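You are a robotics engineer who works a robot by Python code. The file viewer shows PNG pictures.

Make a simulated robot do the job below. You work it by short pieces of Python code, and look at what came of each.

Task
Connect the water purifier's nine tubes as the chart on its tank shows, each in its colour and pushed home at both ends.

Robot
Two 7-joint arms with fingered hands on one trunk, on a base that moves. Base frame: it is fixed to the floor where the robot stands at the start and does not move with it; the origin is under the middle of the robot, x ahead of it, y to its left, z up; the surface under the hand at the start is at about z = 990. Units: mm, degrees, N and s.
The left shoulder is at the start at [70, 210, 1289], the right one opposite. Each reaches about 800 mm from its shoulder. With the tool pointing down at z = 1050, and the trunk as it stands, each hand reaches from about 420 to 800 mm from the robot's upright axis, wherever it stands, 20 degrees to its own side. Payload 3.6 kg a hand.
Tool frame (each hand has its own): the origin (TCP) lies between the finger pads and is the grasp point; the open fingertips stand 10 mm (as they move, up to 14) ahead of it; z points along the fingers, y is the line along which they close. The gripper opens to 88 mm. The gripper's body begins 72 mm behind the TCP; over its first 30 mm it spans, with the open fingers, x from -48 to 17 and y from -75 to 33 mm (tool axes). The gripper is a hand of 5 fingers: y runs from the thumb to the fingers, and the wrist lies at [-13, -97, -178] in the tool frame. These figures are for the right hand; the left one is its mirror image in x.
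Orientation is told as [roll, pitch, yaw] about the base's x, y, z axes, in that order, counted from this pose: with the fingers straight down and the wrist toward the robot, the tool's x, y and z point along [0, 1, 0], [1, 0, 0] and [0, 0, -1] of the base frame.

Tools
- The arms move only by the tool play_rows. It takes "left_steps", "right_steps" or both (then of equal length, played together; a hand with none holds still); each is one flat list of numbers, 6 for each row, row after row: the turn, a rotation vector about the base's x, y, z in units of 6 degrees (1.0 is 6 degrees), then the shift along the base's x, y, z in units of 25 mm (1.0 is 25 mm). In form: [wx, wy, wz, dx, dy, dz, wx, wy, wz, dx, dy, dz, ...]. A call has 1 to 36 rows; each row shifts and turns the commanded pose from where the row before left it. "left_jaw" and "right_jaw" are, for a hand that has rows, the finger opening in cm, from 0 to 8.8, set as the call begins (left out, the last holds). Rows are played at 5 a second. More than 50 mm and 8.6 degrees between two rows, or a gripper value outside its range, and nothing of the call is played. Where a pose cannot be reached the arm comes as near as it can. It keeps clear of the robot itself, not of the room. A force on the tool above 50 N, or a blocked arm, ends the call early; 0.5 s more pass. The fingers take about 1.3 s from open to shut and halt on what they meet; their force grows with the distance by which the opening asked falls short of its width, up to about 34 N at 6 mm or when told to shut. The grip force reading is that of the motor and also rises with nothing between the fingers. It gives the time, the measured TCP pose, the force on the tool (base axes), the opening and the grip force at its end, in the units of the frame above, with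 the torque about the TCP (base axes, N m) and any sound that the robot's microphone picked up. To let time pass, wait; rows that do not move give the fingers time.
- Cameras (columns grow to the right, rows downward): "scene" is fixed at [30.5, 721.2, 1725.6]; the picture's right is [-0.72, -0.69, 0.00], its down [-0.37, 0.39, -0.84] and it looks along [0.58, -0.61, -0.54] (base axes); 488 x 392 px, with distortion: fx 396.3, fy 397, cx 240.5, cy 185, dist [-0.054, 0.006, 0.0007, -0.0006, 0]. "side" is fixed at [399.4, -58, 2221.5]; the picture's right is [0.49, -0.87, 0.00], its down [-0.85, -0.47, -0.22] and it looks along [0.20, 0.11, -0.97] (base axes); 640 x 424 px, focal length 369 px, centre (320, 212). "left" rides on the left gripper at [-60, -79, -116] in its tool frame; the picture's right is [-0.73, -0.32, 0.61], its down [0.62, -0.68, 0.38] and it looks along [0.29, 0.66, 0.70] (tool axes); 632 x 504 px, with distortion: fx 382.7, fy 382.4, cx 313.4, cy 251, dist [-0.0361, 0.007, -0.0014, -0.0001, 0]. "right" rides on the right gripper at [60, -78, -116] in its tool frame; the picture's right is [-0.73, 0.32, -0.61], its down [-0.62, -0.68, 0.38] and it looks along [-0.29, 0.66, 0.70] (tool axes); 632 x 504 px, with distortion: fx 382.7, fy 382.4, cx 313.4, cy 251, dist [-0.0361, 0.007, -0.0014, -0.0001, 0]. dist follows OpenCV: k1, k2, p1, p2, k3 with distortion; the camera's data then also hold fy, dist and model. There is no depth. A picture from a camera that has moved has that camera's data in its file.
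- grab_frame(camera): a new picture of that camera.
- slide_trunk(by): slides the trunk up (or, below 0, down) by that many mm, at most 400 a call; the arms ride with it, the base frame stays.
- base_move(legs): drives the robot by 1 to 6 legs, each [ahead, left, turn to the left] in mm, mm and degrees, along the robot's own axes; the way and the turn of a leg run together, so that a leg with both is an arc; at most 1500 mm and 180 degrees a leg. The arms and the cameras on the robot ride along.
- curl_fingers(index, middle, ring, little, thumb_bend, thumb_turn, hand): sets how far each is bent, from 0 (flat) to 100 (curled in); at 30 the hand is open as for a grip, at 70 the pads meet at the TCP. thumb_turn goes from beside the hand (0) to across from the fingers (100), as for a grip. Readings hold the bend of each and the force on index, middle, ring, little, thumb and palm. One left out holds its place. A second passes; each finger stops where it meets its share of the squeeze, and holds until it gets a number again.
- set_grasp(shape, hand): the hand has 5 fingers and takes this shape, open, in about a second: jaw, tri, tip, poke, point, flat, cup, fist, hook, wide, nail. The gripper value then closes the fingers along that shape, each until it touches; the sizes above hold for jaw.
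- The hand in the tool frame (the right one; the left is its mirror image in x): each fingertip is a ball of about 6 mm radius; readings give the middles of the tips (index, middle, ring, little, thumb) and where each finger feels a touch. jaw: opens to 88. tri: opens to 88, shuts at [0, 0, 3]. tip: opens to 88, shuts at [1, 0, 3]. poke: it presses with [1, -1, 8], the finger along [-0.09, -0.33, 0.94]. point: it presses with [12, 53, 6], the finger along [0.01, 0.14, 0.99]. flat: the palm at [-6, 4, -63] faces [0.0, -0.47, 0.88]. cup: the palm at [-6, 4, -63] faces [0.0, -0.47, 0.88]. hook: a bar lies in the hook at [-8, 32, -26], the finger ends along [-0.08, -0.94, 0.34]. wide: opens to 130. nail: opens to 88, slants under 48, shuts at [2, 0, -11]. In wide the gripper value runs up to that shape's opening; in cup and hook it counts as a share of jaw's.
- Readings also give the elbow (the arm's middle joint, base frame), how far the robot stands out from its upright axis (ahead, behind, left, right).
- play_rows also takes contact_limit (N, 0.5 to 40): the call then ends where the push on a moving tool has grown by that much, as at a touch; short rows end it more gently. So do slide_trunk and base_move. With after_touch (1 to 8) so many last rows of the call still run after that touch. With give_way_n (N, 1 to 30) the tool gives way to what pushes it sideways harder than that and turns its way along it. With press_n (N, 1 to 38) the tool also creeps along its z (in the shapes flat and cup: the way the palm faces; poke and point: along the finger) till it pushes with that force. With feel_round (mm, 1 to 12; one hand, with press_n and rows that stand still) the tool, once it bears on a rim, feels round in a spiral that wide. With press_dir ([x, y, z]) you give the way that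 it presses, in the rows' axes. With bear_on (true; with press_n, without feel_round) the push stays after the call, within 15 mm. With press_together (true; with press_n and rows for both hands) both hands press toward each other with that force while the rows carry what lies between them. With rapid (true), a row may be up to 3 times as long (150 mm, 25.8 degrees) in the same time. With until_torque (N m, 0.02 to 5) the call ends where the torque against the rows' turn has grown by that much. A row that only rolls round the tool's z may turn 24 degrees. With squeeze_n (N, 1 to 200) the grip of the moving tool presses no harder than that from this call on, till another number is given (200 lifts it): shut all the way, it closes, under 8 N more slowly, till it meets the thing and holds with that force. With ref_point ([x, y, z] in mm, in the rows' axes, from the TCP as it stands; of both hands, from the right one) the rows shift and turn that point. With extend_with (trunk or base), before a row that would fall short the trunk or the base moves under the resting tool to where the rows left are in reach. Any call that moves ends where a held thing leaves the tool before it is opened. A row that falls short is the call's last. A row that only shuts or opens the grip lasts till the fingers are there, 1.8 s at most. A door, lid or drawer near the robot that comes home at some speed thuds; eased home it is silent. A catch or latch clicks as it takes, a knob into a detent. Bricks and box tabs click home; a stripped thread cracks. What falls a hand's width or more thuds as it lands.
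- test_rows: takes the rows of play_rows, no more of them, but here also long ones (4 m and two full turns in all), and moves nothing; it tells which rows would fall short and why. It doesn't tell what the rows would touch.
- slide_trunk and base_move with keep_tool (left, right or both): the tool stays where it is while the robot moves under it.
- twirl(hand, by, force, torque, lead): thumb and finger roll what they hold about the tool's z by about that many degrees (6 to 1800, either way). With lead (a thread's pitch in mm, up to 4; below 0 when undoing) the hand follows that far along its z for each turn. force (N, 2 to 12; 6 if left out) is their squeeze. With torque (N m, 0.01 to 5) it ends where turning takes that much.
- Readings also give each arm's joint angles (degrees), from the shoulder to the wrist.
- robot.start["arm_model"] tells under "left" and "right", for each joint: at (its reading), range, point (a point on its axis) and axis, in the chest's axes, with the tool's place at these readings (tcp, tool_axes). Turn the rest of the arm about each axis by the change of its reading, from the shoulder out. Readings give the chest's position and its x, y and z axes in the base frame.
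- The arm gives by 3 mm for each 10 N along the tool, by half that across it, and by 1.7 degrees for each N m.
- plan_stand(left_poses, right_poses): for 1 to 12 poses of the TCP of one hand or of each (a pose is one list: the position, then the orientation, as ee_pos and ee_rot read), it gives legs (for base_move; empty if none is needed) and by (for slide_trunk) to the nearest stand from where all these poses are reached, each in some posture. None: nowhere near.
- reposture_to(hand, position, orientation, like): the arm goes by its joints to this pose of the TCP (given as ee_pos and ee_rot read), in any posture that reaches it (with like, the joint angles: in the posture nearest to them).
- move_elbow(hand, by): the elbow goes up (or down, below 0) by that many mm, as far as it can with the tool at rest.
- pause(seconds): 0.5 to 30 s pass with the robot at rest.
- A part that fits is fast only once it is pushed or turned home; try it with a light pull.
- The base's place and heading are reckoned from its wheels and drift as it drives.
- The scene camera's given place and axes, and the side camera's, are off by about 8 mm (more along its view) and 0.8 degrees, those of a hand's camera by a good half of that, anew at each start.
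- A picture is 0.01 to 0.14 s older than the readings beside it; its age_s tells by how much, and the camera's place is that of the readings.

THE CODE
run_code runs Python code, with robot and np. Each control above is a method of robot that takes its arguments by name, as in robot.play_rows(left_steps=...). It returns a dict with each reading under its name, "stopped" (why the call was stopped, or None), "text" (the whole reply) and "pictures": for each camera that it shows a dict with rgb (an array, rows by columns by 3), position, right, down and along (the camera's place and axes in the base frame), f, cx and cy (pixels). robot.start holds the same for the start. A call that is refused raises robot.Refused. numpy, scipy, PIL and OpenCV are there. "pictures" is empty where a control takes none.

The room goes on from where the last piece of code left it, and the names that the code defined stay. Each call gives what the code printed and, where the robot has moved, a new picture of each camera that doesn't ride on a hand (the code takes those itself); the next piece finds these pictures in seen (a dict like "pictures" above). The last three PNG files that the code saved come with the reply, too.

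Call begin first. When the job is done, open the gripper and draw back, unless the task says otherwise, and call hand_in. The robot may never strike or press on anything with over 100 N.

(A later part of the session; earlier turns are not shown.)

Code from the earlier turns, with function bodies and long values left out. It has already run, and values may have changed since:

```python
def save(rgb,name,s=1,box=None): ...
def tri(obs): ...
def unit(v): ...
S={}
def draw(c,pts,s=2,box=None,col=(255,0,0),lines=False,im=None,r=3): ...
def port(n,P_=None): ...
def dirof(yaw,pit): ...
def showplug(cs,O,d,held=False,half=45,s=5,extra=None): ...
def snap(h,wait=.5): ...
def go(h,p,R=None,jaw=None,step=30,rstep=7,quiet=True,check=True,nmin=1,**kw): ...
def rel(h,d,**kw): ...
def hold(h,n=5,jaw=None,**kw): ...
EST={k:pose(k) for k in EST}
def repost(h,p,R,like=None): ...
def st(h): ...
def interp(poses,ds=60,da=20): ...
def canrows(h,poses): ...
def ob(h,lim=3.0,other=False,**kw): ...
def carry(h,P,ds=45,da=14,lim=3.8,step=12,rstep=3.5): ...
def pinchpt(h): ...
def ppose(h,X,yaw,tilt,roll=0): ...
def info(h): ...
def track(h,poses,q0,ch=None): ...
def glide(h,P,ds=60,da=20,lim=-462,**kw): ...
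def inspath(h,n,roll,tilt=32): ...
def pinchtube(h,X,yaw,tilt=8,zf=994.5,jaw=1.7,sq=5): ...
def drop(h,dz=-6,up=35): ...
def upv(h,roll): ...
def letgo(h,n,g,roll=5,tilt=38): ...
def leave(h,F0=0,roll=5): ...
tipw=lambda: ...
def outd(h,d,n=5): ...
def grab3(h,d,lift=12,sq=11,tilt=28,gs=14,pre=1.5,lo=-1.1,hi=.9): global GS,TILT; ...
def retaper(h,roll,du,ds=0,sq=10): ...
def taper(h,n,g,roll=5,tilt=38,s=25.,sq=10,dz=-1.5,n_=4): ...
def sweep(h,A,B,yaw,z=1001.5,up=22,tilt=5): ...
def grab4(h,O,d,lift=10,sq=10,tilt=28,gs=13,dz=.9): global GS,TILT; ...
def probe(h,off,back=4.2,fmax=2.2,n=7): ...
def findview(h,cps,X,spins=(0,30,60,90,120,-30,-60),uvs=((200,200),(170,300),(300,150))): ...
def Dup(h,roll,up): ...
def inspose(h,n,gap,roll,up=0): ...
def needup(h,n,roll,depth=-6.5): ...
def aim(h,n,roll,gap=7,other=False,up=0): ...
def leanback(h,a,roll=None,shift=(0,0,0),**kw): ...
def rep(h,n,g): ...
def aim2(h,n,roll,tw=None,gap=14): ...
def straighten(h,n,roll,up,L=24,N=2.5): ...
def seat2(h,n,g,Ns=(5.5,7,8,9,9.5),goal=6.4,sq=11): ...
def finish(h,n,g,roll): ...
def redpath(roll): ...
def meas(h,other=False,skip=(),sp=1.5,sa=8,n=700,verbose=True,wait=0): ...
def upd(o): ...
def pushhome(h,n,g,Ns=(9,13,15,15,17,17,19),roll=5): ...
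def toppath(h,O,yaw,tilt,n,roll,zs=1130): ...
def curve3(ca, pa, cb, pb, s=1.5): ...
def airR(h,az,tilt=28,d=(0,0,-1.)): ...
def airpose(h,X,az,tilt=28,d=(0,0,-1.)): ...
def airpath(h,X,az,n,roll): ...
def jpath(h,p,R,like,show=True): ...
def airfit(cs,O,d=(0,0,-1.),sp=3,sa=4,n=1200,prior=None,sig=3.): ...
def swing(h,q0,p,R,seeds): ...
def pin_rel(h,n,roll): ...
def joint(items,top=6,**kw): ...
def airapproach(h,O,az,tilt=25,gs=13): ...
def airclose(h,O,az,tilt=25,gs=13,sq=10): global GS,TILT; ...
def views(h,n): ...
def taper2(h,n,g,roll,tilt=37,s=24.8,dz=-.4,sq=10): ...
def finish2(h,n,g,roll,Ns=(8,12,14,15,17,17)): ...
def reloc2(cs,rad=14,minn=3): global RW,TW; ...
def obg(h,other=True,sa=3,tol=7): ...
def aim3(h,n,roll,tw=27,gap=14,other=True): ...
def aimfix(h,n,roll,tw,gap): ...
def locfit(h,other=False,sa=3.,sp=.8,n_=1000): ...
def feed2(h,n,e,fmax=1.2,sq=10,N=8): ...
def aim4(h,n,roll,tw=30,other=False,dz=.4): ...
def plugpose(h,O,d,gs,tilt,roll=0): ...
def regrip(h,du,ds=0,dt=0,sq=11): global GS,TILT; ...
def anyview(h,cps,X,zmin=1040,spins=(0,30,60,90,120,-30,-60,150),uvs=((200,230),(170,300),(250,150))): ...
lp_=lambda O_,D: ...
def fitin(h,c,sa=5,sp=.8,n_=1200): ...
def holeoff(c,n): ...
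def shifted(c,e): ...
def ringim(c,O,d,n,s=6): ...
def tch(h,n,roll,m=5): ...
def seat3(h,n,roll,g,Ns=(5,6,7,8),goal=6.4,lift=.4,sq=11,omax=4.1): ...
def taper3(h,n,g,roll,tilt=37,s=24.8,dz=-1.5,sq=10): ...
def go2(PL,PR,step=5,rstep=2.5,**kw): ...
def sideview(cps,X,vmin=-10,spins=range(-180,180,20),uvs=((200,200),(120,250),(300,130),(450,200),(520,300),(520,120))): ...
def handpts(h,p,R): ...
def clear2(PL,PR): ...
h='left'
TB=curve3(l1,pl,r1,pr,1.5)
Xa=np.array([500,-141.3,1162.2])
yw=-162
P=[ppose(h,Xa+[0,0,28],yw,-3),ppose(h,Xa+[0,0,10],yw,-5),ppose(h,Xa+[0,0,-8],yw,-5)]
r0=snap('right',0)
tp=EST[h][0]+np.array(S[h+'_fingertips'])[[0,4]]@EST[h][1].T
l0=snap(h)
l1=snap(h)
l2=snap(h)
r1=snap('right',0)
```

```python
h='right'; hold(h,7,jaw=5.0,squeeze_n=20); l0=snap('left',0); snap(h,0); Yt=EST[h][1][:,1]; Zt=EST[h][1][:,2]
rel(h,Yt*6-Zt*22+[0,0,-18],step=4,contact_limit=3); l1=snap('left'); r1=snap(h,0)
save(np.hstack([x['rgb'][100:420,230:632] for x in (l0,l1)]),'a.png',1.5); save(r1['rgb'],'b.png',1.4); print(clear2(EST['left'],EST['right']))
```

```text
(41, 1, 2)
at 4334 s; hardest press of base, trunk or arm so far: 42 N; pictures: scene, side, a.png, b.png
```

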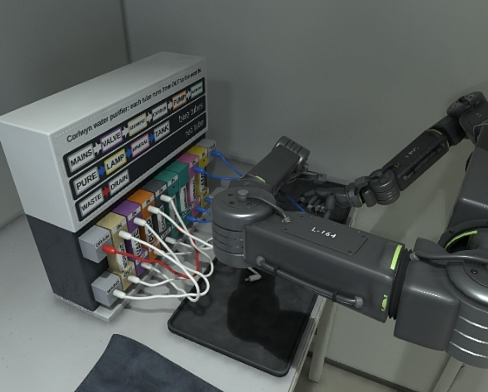

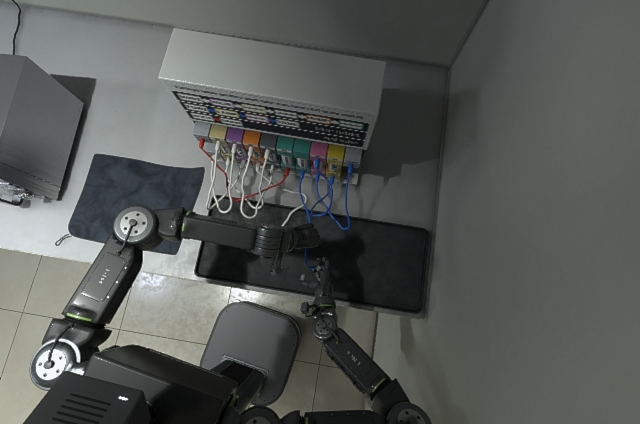

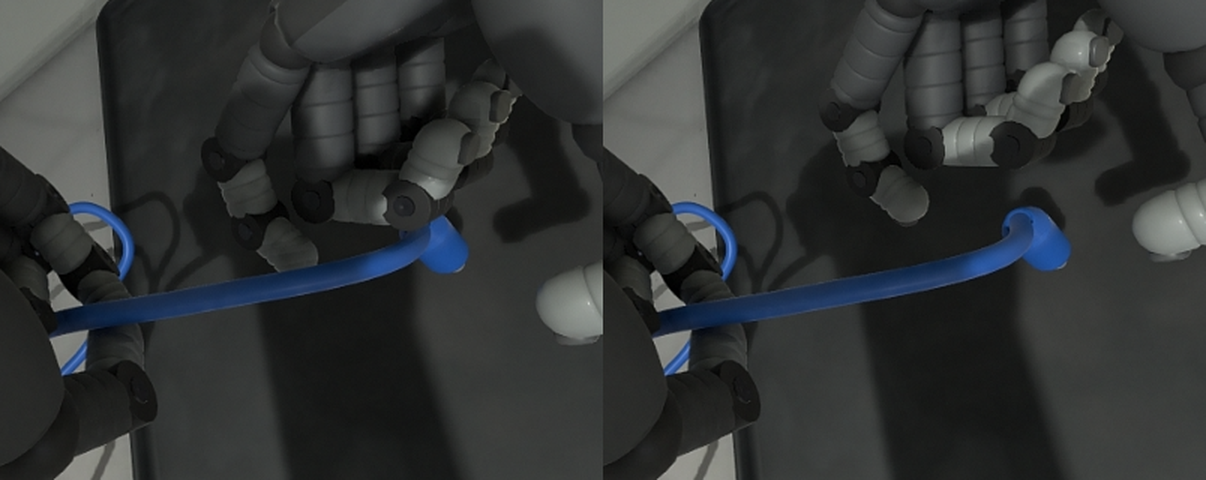

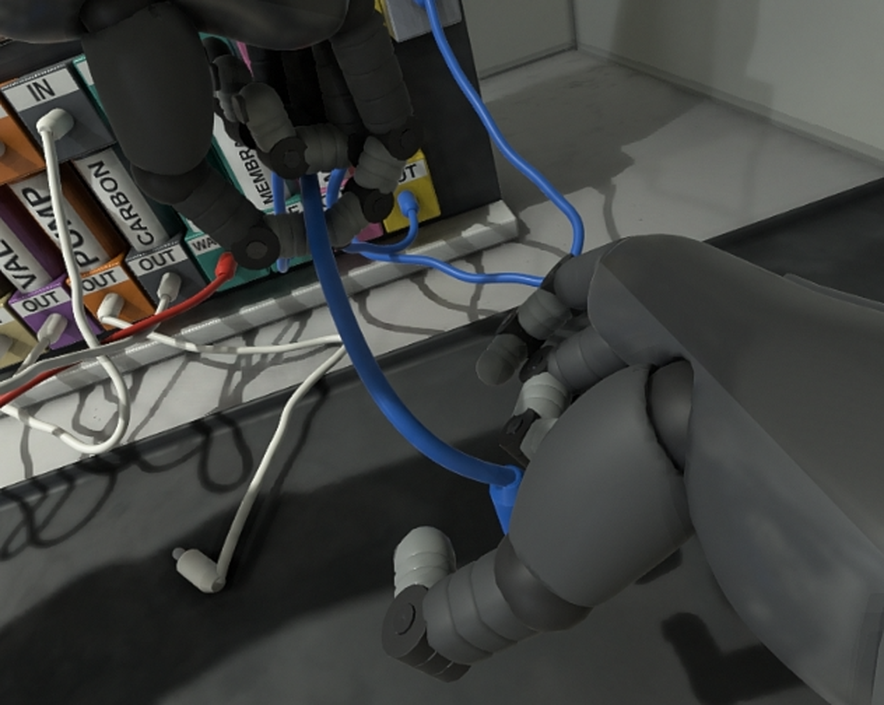

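```python
snap('left',0); p,R=ppose('left',(535,-55,1180),-150,-3); print(canrows('left',[(p,R)]))
go('left',*ppose('left',(525,-100,1175),-157,-4),step=6,rstep=2,contact_limit=4); go('left',p,R,step=7,rstep=2,contact_limit=4); st('left'); l1=snap('left'); save(l1['rgb'],'a.png',1.3)
snap(h,0); p,R=ppose(h,(440,-230,1170),60,45); print(canrows(h,[(p,R)])); go(h,p,R,step=15,rstep=4); hold(h,3,jaw=2.4); st(h)
az=50; pR=airpose(h,(425,-215,1140),42,25); qR=jpath(h,*pR,[62,75,-92,96,-19,61,-8])
```

```text
(True, 'every row is in reach')
left p [ 537.01  -53.6  1171.5 ] q [  86.   19.  -94.   97. -117.   54. -145.] elb [ 448.  326. 1377.] F [ 0.32 -0.01 -0.4 ] open 0.0 grip 5.0
(True, 'every row is in reach')
right p [ 443.5  -223.83 1162.  ] q [  87.   89. -113.  130.   25.  -23.  116.] elb [  48. -418. 1387.] F [ 0.58 -1.05  0.9 ] open 24.2 grip 0.0
margin [18.] [ 64.  75. -91.  95. -20.  63.  -3.]
  tcp [ 442. -225. 1163.] wrist [ 291. -293. 1280.] elbow [  51. -422. 1387.]
  tcp [ 458. -219. 1168.] wrist [ 309. -310. 1271.] elbow [  64. -422. 1385.]
  tcp [ 467. -214. 1169.] wrist [ 326. -326. 1263.] elbow [  76. -422. 1382.]
  tcp [ 469. -210. 1166.] wrist [ 342. -341. 1255.] elbow [  88. -421. 1376.]
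  tcp [ 465. -208. 1159.] wrist [ 357. -356. 1245.] elbow [ 100. -420. 1370.]
  tcp [ 453. -206. 1149.] wrist [ 370. -370. 1235.] elbow [ 110. -418. 1362.]
  tcp [ 432. -208. 1138.] wrist [ 381. -384. 1224.] elbow [ 120. -415. 1352.]
at 4346 s; hardest press of base, trunk or arm so far: 42 N; pictures: scene, side, a.png
```

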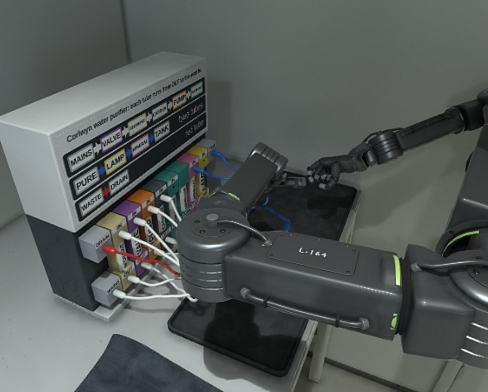

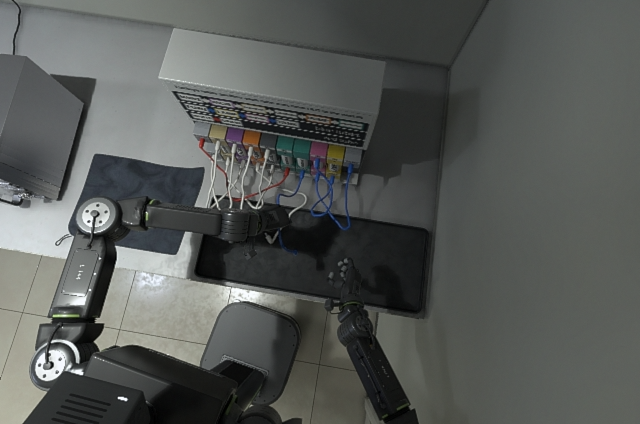

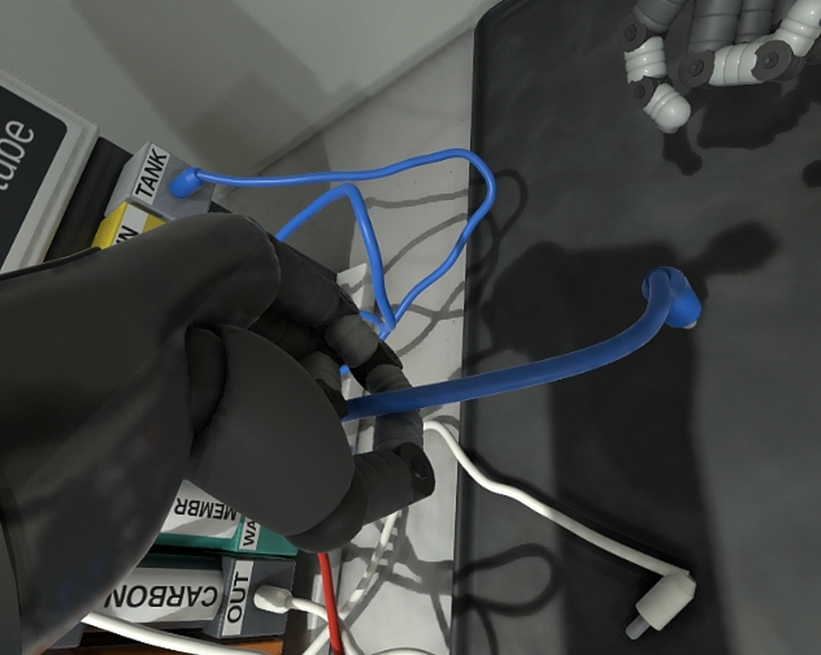

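```python
repost(h,*pR,like=qR); upd(robot.pause(seconds=1)); cl=snap('left',0); cr=snap('right',0)
save(cl['rgb'],'a.png',1.5); save(cr['rgb'],'b.png',1.5)
```

```text
right p [ 431.8  -207.16 1137.2 ] q [ 62.  75. -88.  95. -21.  63.  -3.] elb [ 117. -412. 1352.] F [ 0.98 -0.24  0.4 ] open 24.4 grip 0.1
at 4352 s; hardest press of base, trunk or arm so far: 42 N; pictures: scene, side, a.png, b.png
```

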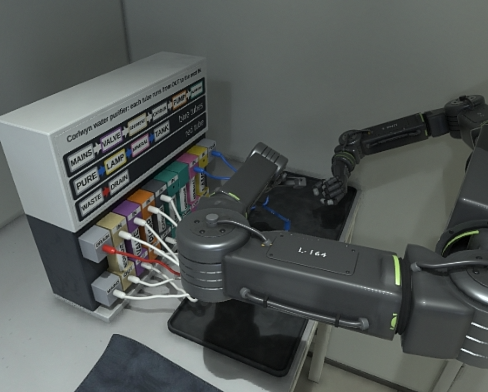

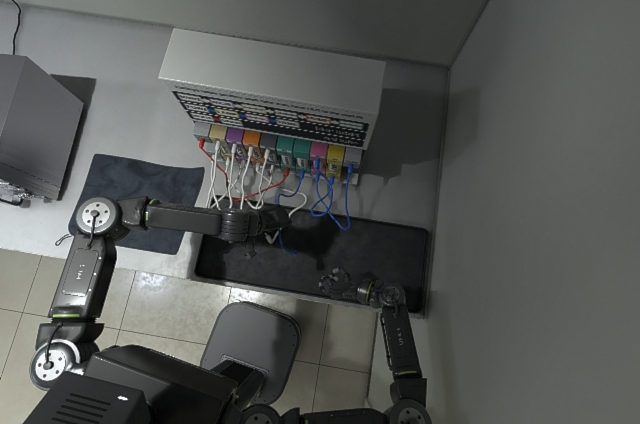

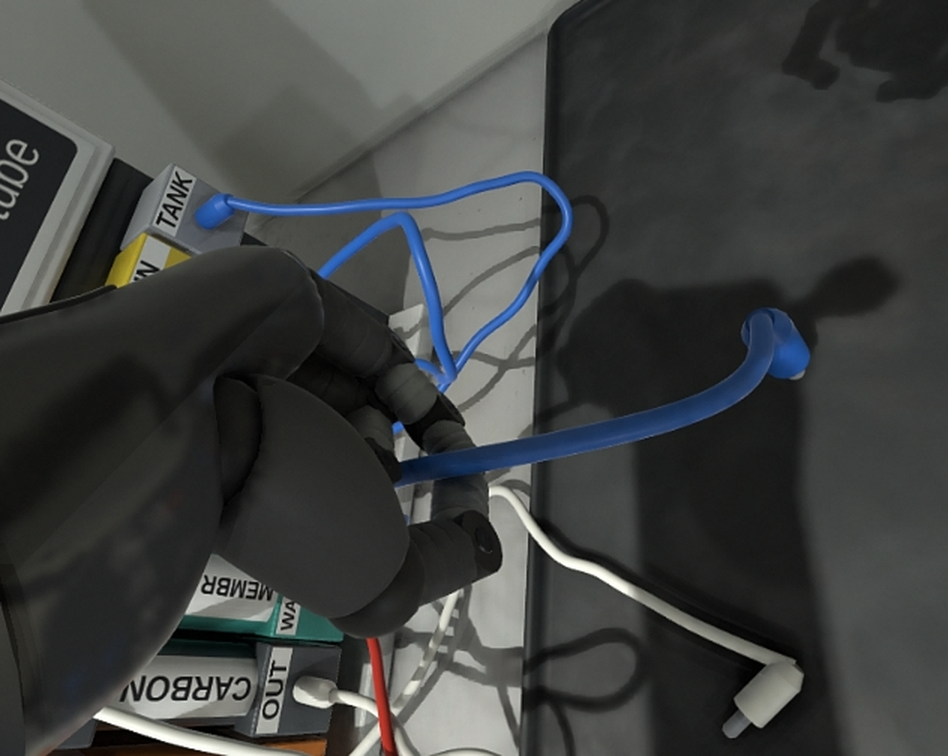

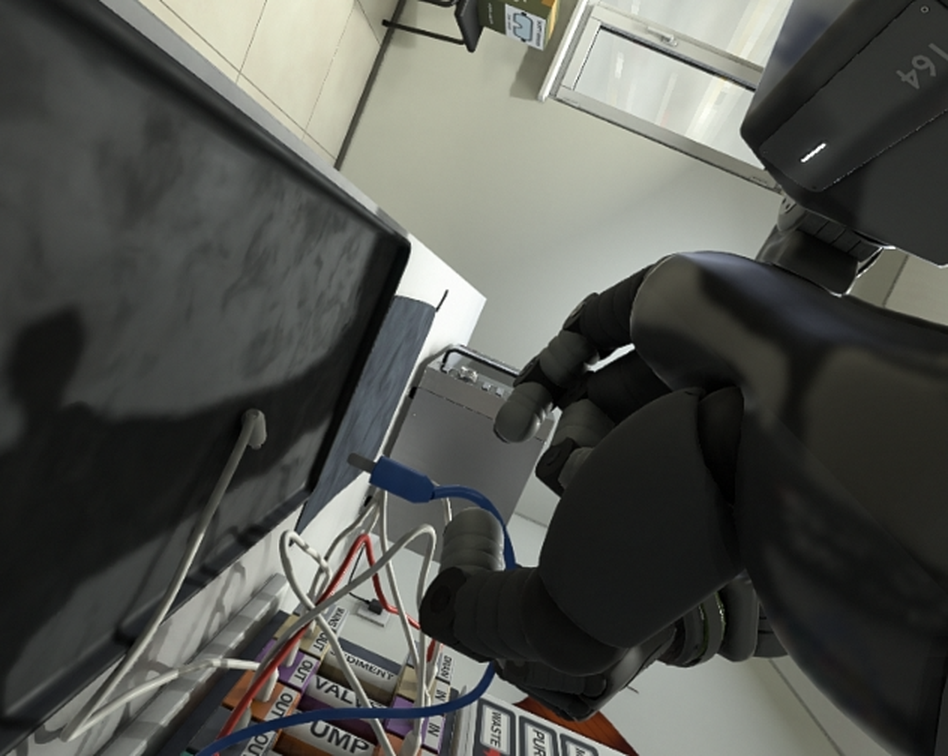

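```python
T_,res=tri([(cl,np.array([763,322])/1.5),(cr,np.array([435,493])/1.5)]); print(T_,res,pinchpt('left'))
O,d,sb=airfit([cr],T_+[0,0,-29],sp=2,sig=2); a=[showplug([cr,cl],O,d)]
az=54; tl=26; A=dirof(az,0); dd=np.array([0,0,-1.]); p,R=airpose(h,O-13*dd,az,tl); P=[(p-70*A+[0,0,15],R),(p-24*A,R),(p,R)]; print(canrows(h,P),[clear2(EST['left'],x) for x in P])
glide(h,P[:1]); c1=snap(h); c2=snap('left',0); O,d,sb=airfit([c1],O,dd,sp=1.5,sig=1.5); a.append(showplug([c1,c2],O,d))
p,R=airpose(h,O-13*dd,az,tl); go(h,p-22*A+[0,0,2],R,step=10,contact_limit=3); c1=snap(h); c2=snap('left',0); O,d,sb=airfit([c1],O,dd,sp=1.5,sig=1.5); a.append(showplug([c1,c2],O,d)); st(h)
save(np.vstack(a),'a.png',.6)
```

```text
[ 473.38 -103.49 1127.58] [array([-1.9, -0.3]), array([ 0.1, -1.1])] [ 535.19  -54.32 1181.61]
  air plug [ 475.  -103.8 1097.8] [-0.02 -0.05 -1.  ] score 2.01
(True, 'every row is in reach') [(129, 2, 6), (91, 1, 6), (70, 0, 6)]
  air plug [ 475.3 -102.8 1097.2] [-0.03 -0.07 -1.  ] score 1.74
  air plug [ 474.5 -103.4 1097.5] [-0.01 -0.05 -1.  ] score 1.77
right p [ 468.77 -112.26 1109.5 ] q [ 63.  57. -89.  89. -28.  64.   2.] elb [ 196. -377. 1315.] F [-0.17 -0.47 -0.1 ] open 24.4 grip 0.1
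at 4361 s; hardest press of base, trunk or arm so far: 42 N; pictures: scene, side, a.png
```

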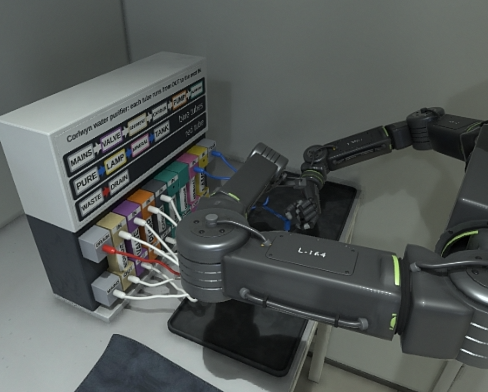

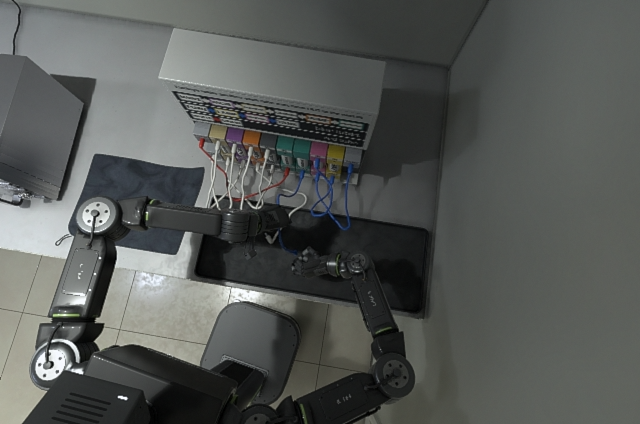

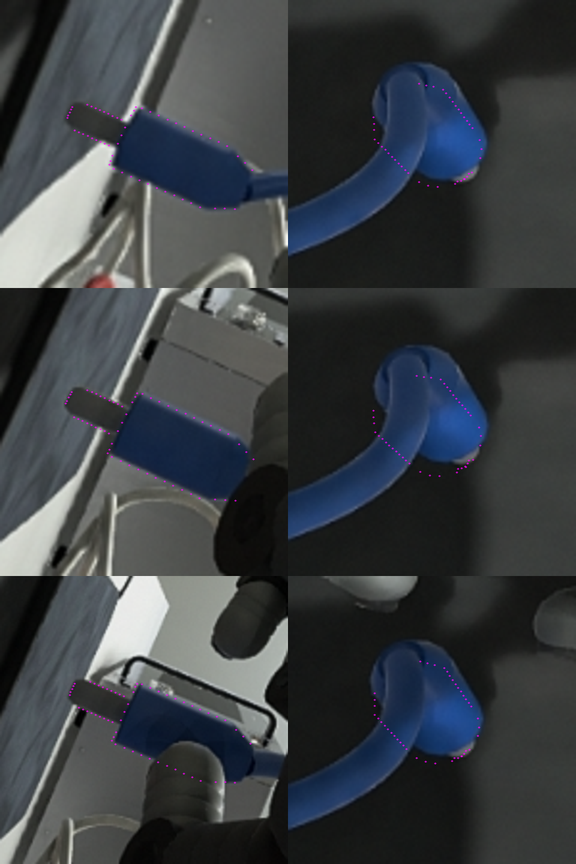

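```python
ims=[]; im=airclose(h,np.array([474.6,-104.4,1097.3]),az,tilt=tl); save(im,'a.png',.7); save(snap('left',0)['rgb'],'b.png',1.3)
```

```text
air plug [ 474.8 -105.1 1097.6] [ 0.01 -0.03 -1.  ] score 2.20
  air plug [ 475.1 -105.  1097.3] [-0.   -0.04 -1.  ] score 2.01
   off along/side/up [ 0.5 -0.9 -0.7]
   bend [71.0, 93.0] [50.0, 100.0] I [1.9, 16.2, -11.7] M [-7.8, -2.8, -40.0] T [2.1, -16.8, -11.6] ff [0.1, 0.0, 0.1] touch []
   bend [74.0, 100.0] [50.0, 100.0] I [3.9, 10.0, -9.6] M [-7.3, -1.4, -48.8] T [2.8, -11.2, -12.3] ff [8.4, 0.1, 8.3] touch [[2.4, 5.9, -10.1], [3.0, -6.6, -11.8]]
   op 8.8 out 0.09116131471783087
  t4374 tip [ 474.6 -111.  1084.4] yp [-86.5 -76.1] tilt 15.0 side -8.7 s 14.0 out 1.3 sc 1.83 ff 8.4 0.1 8.3 op 8.7
at 4374 s; hardest press of base, trunk or arm so far: 42 N; pictures: scene, side, a.png, b.png
```

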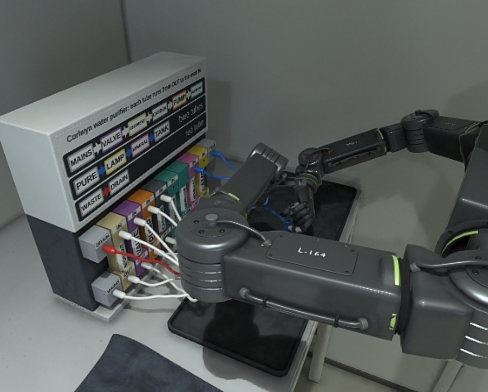

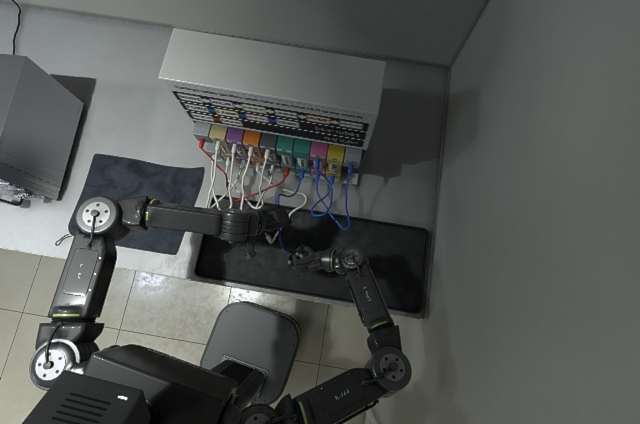

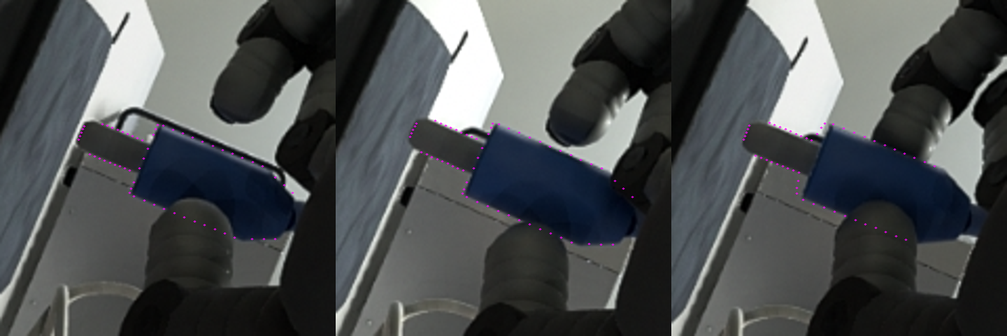

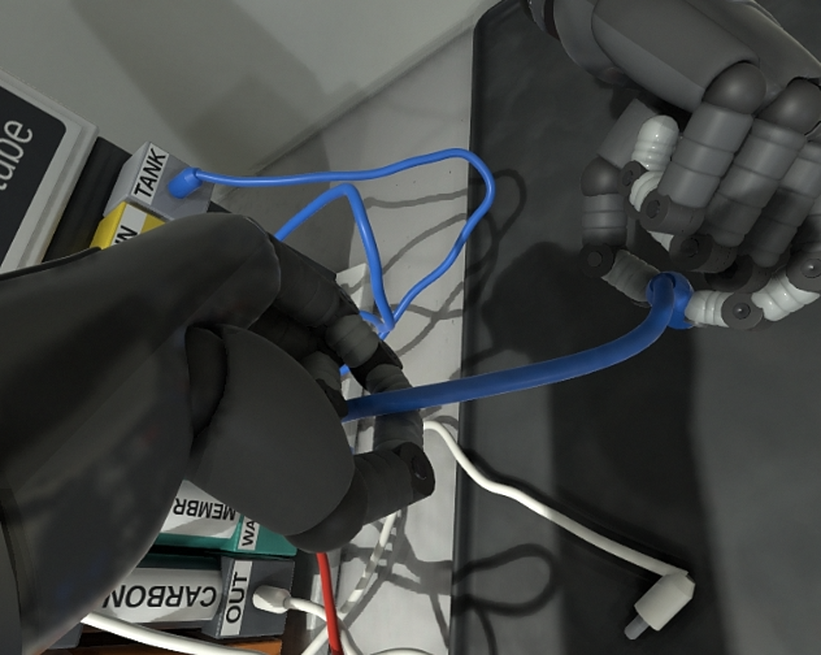

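```python
snap('left',0); rel('left',[2,-12,-28],step=7,contact_limit=4); hold('left',8,jaw=5.0,squeeze_n=20); O,d,cs=ob(h,4); l0=snap('left',0)
print(clear2(EST['left'],EST['right'])); rel('left',[6,-8,22],step=5,contact_limit=3); O,d,cs=ob(h,4); l1=snap('left',0)
save(np.hstack([x['rgb'][100:460,180:632] for x in (l0,l1)]),'a.png',1.4)
```

```text
t4381 tip [ 473.5 -108.1 1084.1] yp [-124.3  -86.8] tilt 22.6 side 0.0 s 13.7 out 0.0 sc 1.99 ff 8.9 0.0 8.9 op 9.4
(59, 1, 13)
  t4382 tip [ 473.5 -107.8 1083.9] yp [-125.8  -86.6] tilt 22.4 side 0.1 s 13.8 out 0.3 sc 1.95 ff 8.9 0.0 8.9 op 9.4
at 4382 s; hardest press of base, trunk or arm so far: 42 N; pictures: scene, side, a.png
```

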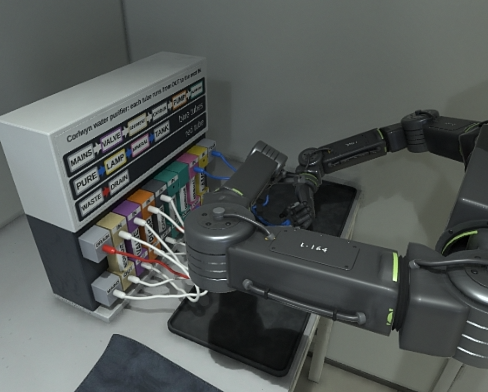

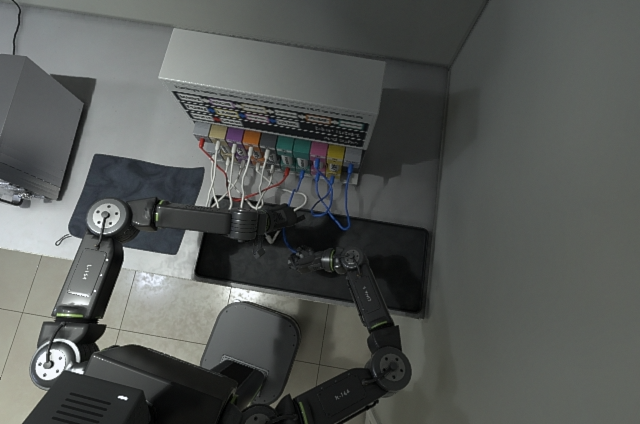

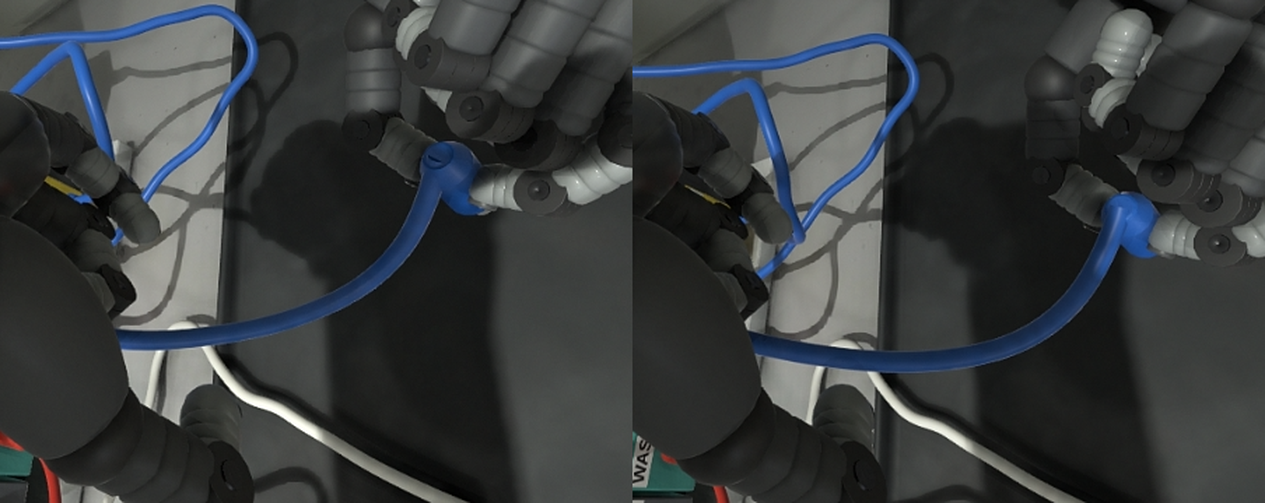

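```python
rel('left',[-3,8,45],step=8,contact_limit=3); l1=snap('left',0); save(l1['rgb'],'b.png',1.)
go('left',*ppose('left',(500,110,1280),-120,8),step=20,contact_limit=4); hold('left',3,jaw=3.0); O,d,cs=ob(h,4); st('left')
n='T8'; roll=12; Pn=port(n)
P=[airpose(h,(485,-115,1145),az,tl,d=unit([.5,0,-.87])),ppose(h,[530,-140,1200],-1.4,27,45),ppose(h,[590,-170,1220],-1.4,28,28),ppose(h,[655,-178,1218],-1.4,29,roll)]
print(canrows(h,P+inspath(h,n,roll,28))); w,Q,E=track(h,interp([EST[h]]+P+inspath(h,n,roll,28)),S[h+'_joint angles']); print(w,np.round(Q[::2,0]),E[:,0,1].min())
```

```text
t4395 tip [ 472.2 -107.5 1084.2] yp [-131.6  -86.2] tilt 22.1 side 0.4 s 13.4 out -0.4 sc 2.01 ff 8.6 0.0 8.6 op 9.5
left p [ 501.37  110.89 1270.2 ] q [  94.   51.  -85.  129. -112.   70. -115.] elb [ 397.  479. 1415.] F [-0.34  0.54 -0.7 ] open 29.7 grip 0.1
(True, 'every row is in reach')
[11.8] [[  67.   54.  -94.   87.  -25.   62.    0.]
 [  65.   60.  -88.   94.  -28.   55.  -24.]
 [  83.   58.  -98.  100.  -57.   56.  -21.]
 [  98.   54. -108.  109.  -87.   58.  -17.]
 [ 108.   46. -116.  108. -103.   64.  -16.]
 [ 112.   30. -125.   92. -103.   67.  -20.]
 [ 104.   19. -126.   72. -104.   67.  -27.]
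 [  98.   15. -123.   61. -113.   63.  -23.]] -387.19396103120204
at 4395 s; hardest press of base, trunk or arm so far: 42 N; pictures: scene, side, b.png
```

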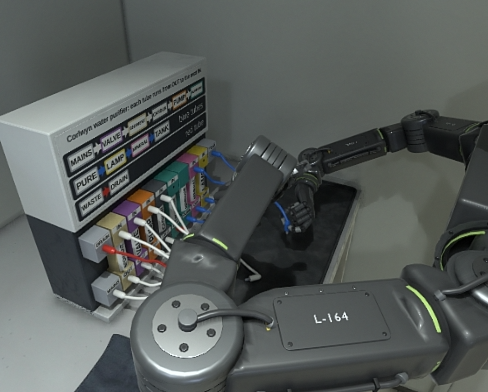

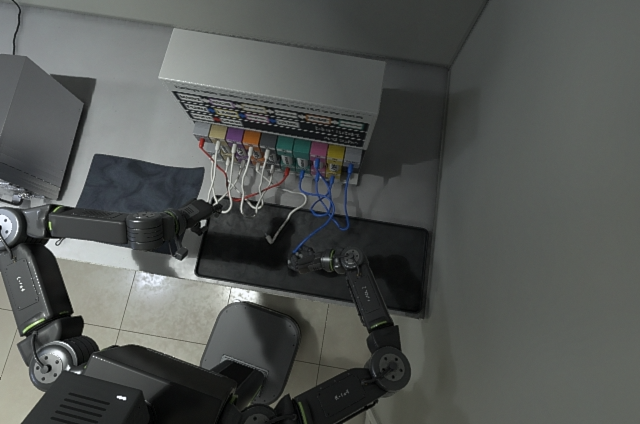

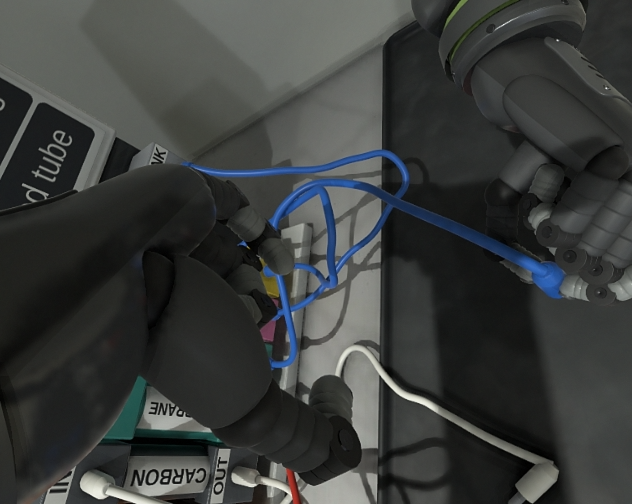

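```python
P=[airpose(h,(470,-170,1135),35,tl),airpose(h,(480,-235,1165),20,tl)]; print(canrows(h,P))
ims=[]; O,d,cs=carry(h,P,ds=40,da=12,lim=4); st(h)
go('left',*ppose('left',(470,-40,1290),-125,15),step=20); l1=snap('left'); print(clear2(EST['left'],EST['right']))
save(cs[0]['rgb'],'a.png',1.3); save(l1['rgb'],'b.png',1.5)
```

```text
(True, 'every row is in reach')
  t4397 tip [ 472.  -141.7 1096.1] yp [-134.5  -86. ] tilt 22.3 side 0.1 s 13.4 out -0.8 sc 1.74 ff 8.6 0.0 8.6 op 9.4
  t4398 tip [ 466.7 -173.5 1107.6] yp [-135.   -87.2] tilt 22.7 side -0.3 s 13.4 out -1.1 sc 2.04 ff 8.4 0.1 8.5 op 9.4
  t4400 tip [ 474.1 -206.2 1121.3] yp [-142.   -86.8] tilt 23.0 side -0.7 s 13.5 out -0.3 sc 2.21 ff 8.5 0.0 8.5 op 9.4
  t4401 tip [ 474.1 -237.6 1138.5] yp [-168.3  -85.9] tilt 22.3 side 0.3 s 13.4 out -0.2 sc 1.84 ff 8.5 0.1 8.3 op 9.4
right p [ 486.28 -230.95 1163.2 ] q [ 60.  78. -82. 101. -20.  42.  10.] elb [ 103. -415. 1358.] F [ 0.03 -0.22  0.2 ] open 9.4 grip 9.8
(159, 1, 9)
at 4404 s; hardest press of base, trunk or arm so far: 42 N; pictures: scene, side, a.png, b.png
```

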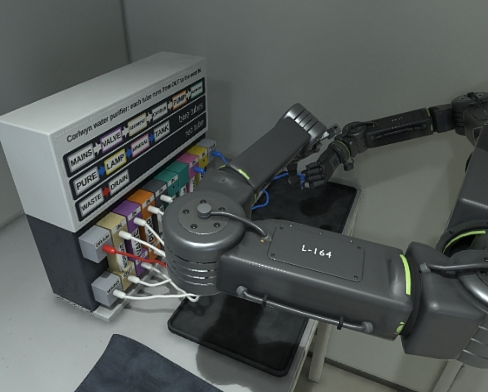

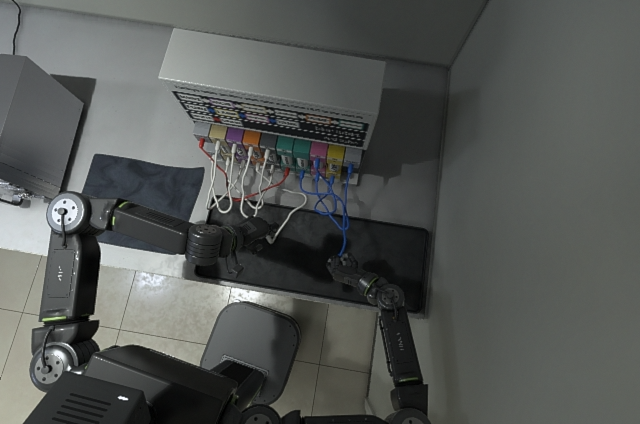

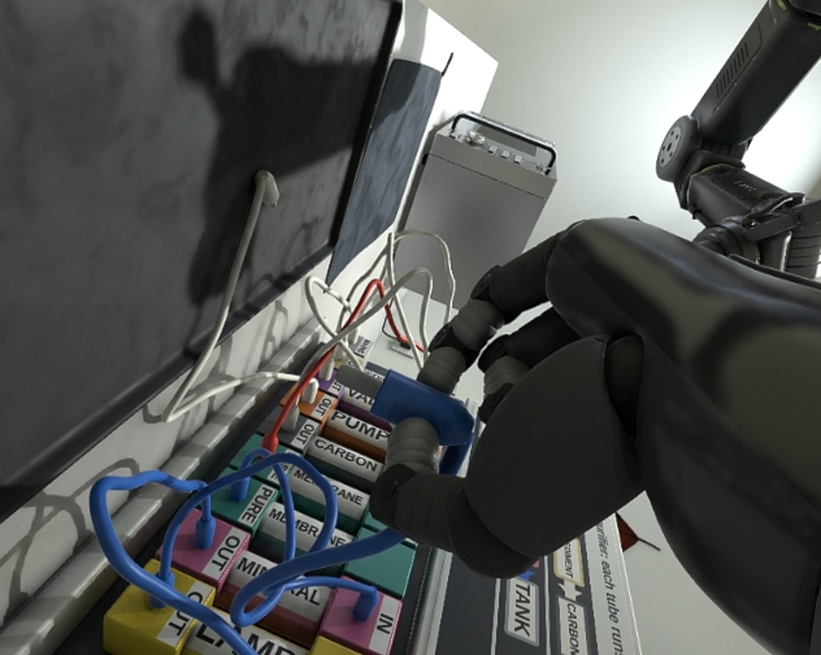

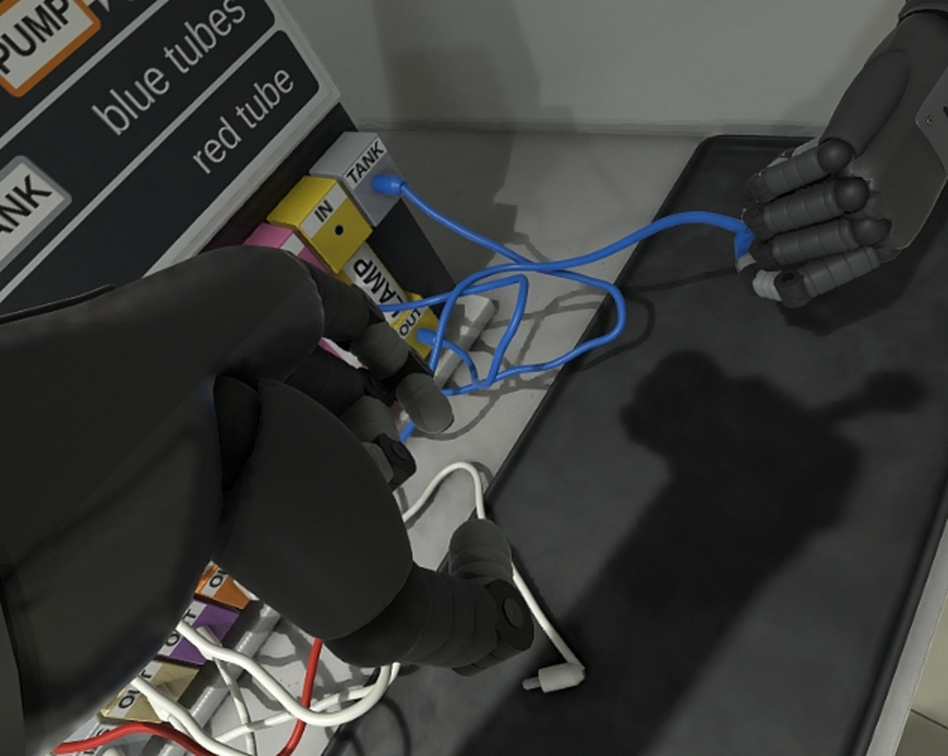

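```python
go('left',*ppose('left',(470,30,1300),-122,20),step=20)
P=[airpose(h,(520,-225,1255),26,tl),ppose(h,(530,-215,1262),-35,27,80)]; P3=[ppose(h,(570,-195,1265),-15,27,48),ppose(h,(620,-182,1250),-3,28,28),ppose(h,[660,-178,1222],-1.4,29,roll)]
print(canrows(h,P+P3+inspath(h,n,roll,28)),[clear2(EST['left'],x)[0] for x in P+P3]); w,Q,E=track(h,interp([EST[h]]+P+P3),S[h+'_joint angles']); print(w,np.round(Q[::2,0]),E[:,0,1].min())
assert canrows(h,P)[0]
O,d,cs=carry(h,P[:1],ds=40,da=12,lim=4); l1=snap('left'); save(cs[0]['rgb'],'a.png',1.3); save(l1['rgb'],'b.png',1.5)
```

```text
(True, 'every row is in reach') [193, 196, 173, 126, 79]
[11.61] [[  61.   77.  -83.  100.  -19.   43.    9.]
 [  74.   71.  -81.   94.  -27.   54.   25.]
 [  82.   72.  -84.  103.  -54.   51.   17.]
 [  87.   73.  -89.  115.  -86.   46.   12.]
 [  95.   65.  -94.  113. -100.   59.   -2.]
 [ 110.   45. -113.   98.  -96.   67.  -19.]
 [ 110.   22. -127.   80. -104.   69.  -24.]] -416.149440697069
  t4406 tip [ 490.2 -235.1 1169. ] yp [-125.   -87.3] tilt 23.6 side -1.4 s 14.0 out -0.2 sc 1.98 ff 8.6 0.0 8.5 op 8.4
  t4407 tip [ 504.5 -235.4 1199.4] yp [-112.1  -75.5] tilt 15.7 side -10.1 s 13.5 out 0.6 sc 1.71 ff 8.2 0.1 8.0 op 8.3
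  t4408 tip [ 519.9 -225.7 1227. ] yp [-89.  -87.2] tilt 24.5 side -2.8 s 12.9 out 0.4 sc 1.83 ff 8.2 0.0 8.1 op 8.3
at 4409 s; hardest press of base, trunk or arm so far: 42 N; pictures: scene, side, a.png, b.png
```

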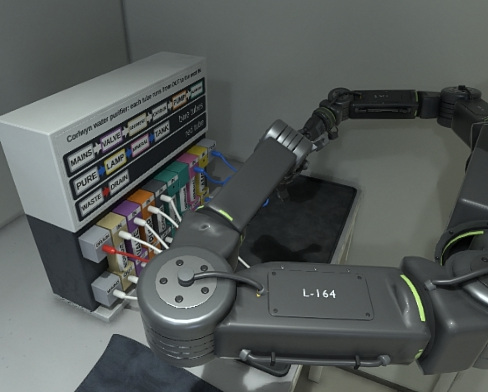

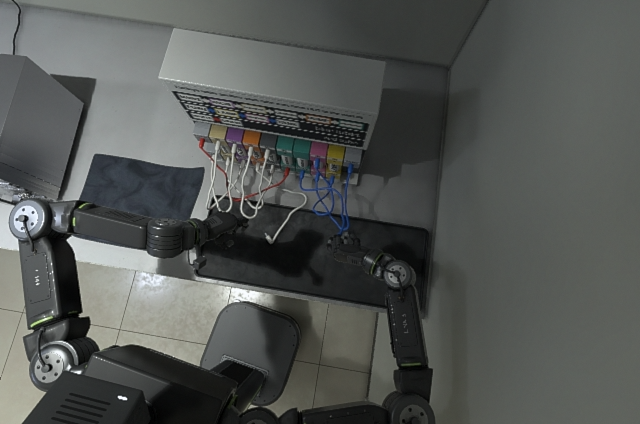

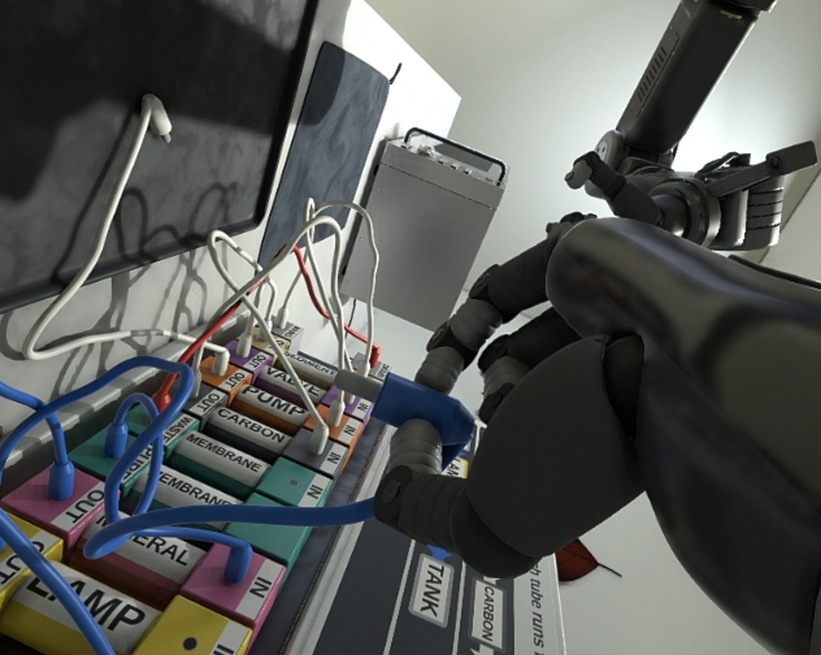

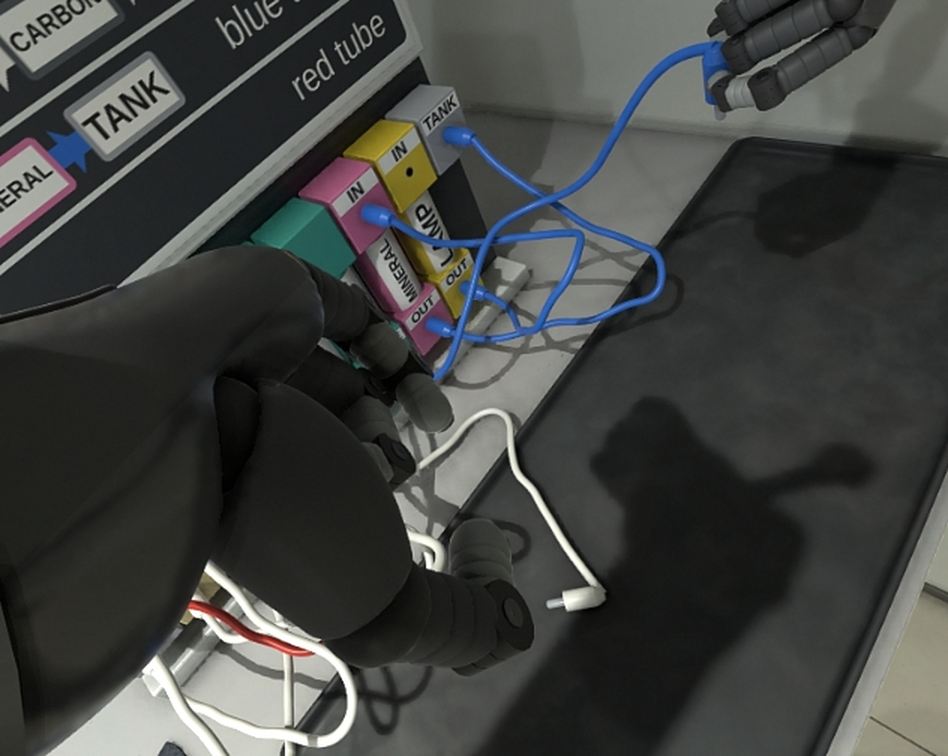

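```python
O,d,cs=carry(h,[ppose(h,(535,-215,1255),-38,27,80)],ds=40,da=15,lim=4); l1=snap('left'); save(cs[0]['rgb'],'a.png',1.3); save(l1['rgb'],'b.png',1.5)
```

```text
t4410 tip [ 522.3 -234.6 1230.2] yp [-82.6 -67.8] tilt 16.4 side -7.7 s 13.6 out -0.4 sc 2.24 ff 8.3 0.0 8.1 op 8.3
  t4412 tip [ 529.3 -232.5 1230.5] yp [-63.4 -66.3] tilt 21.4 side 2.2 s 13.8 out -0.1 sc 2.16 ff 9.3 0.0 9.0 op 8.8
  t4413 tip [ 533.9 -235.8 1232.7] yp [-58.1 -53.1] tilt 21.0 side 2.2 s 13.9 out -0.3 sc 2.08 ff 9.3 0.0 8.9 op 8.8
  t4414 tip [ 542.1 -236.8 1240.5] yp [-50.2 -36.5] tilt 24.0 side -1.2 s 14.2 out 0.1 sc 1.86 ff 8.7 0.1 8.3 op 8.9
  t4416 tip [ 546.  -236.8 1245.7] yp [-47.3 -23.3] tilt 24.2 side -1.9 s 14.1 out 0.0 sc 1.81 ff 8.7 0.0 8.3 op 8.9
  t4417 tip [ 551.7 -234.9 1251.5] yp [-44.7 -11.3] tilt 23.8 side -1.1 s 14.0 out 0.9 sc 1.83 ff 8.8 0.0 8.3 op 8.9
  t4419 tip [ 554.1 -233.9 1257.2] yp [-42.1   0.9] tilt 22.9 side 0.0 s 14.2 out -0.0 sc 1.89 ff 8.3 0.0 7.6 op 9.1
at 4419 s; hardest press of base, trunk or arm so far: 42 N; pictures: scene, side, a.png, b.png
```

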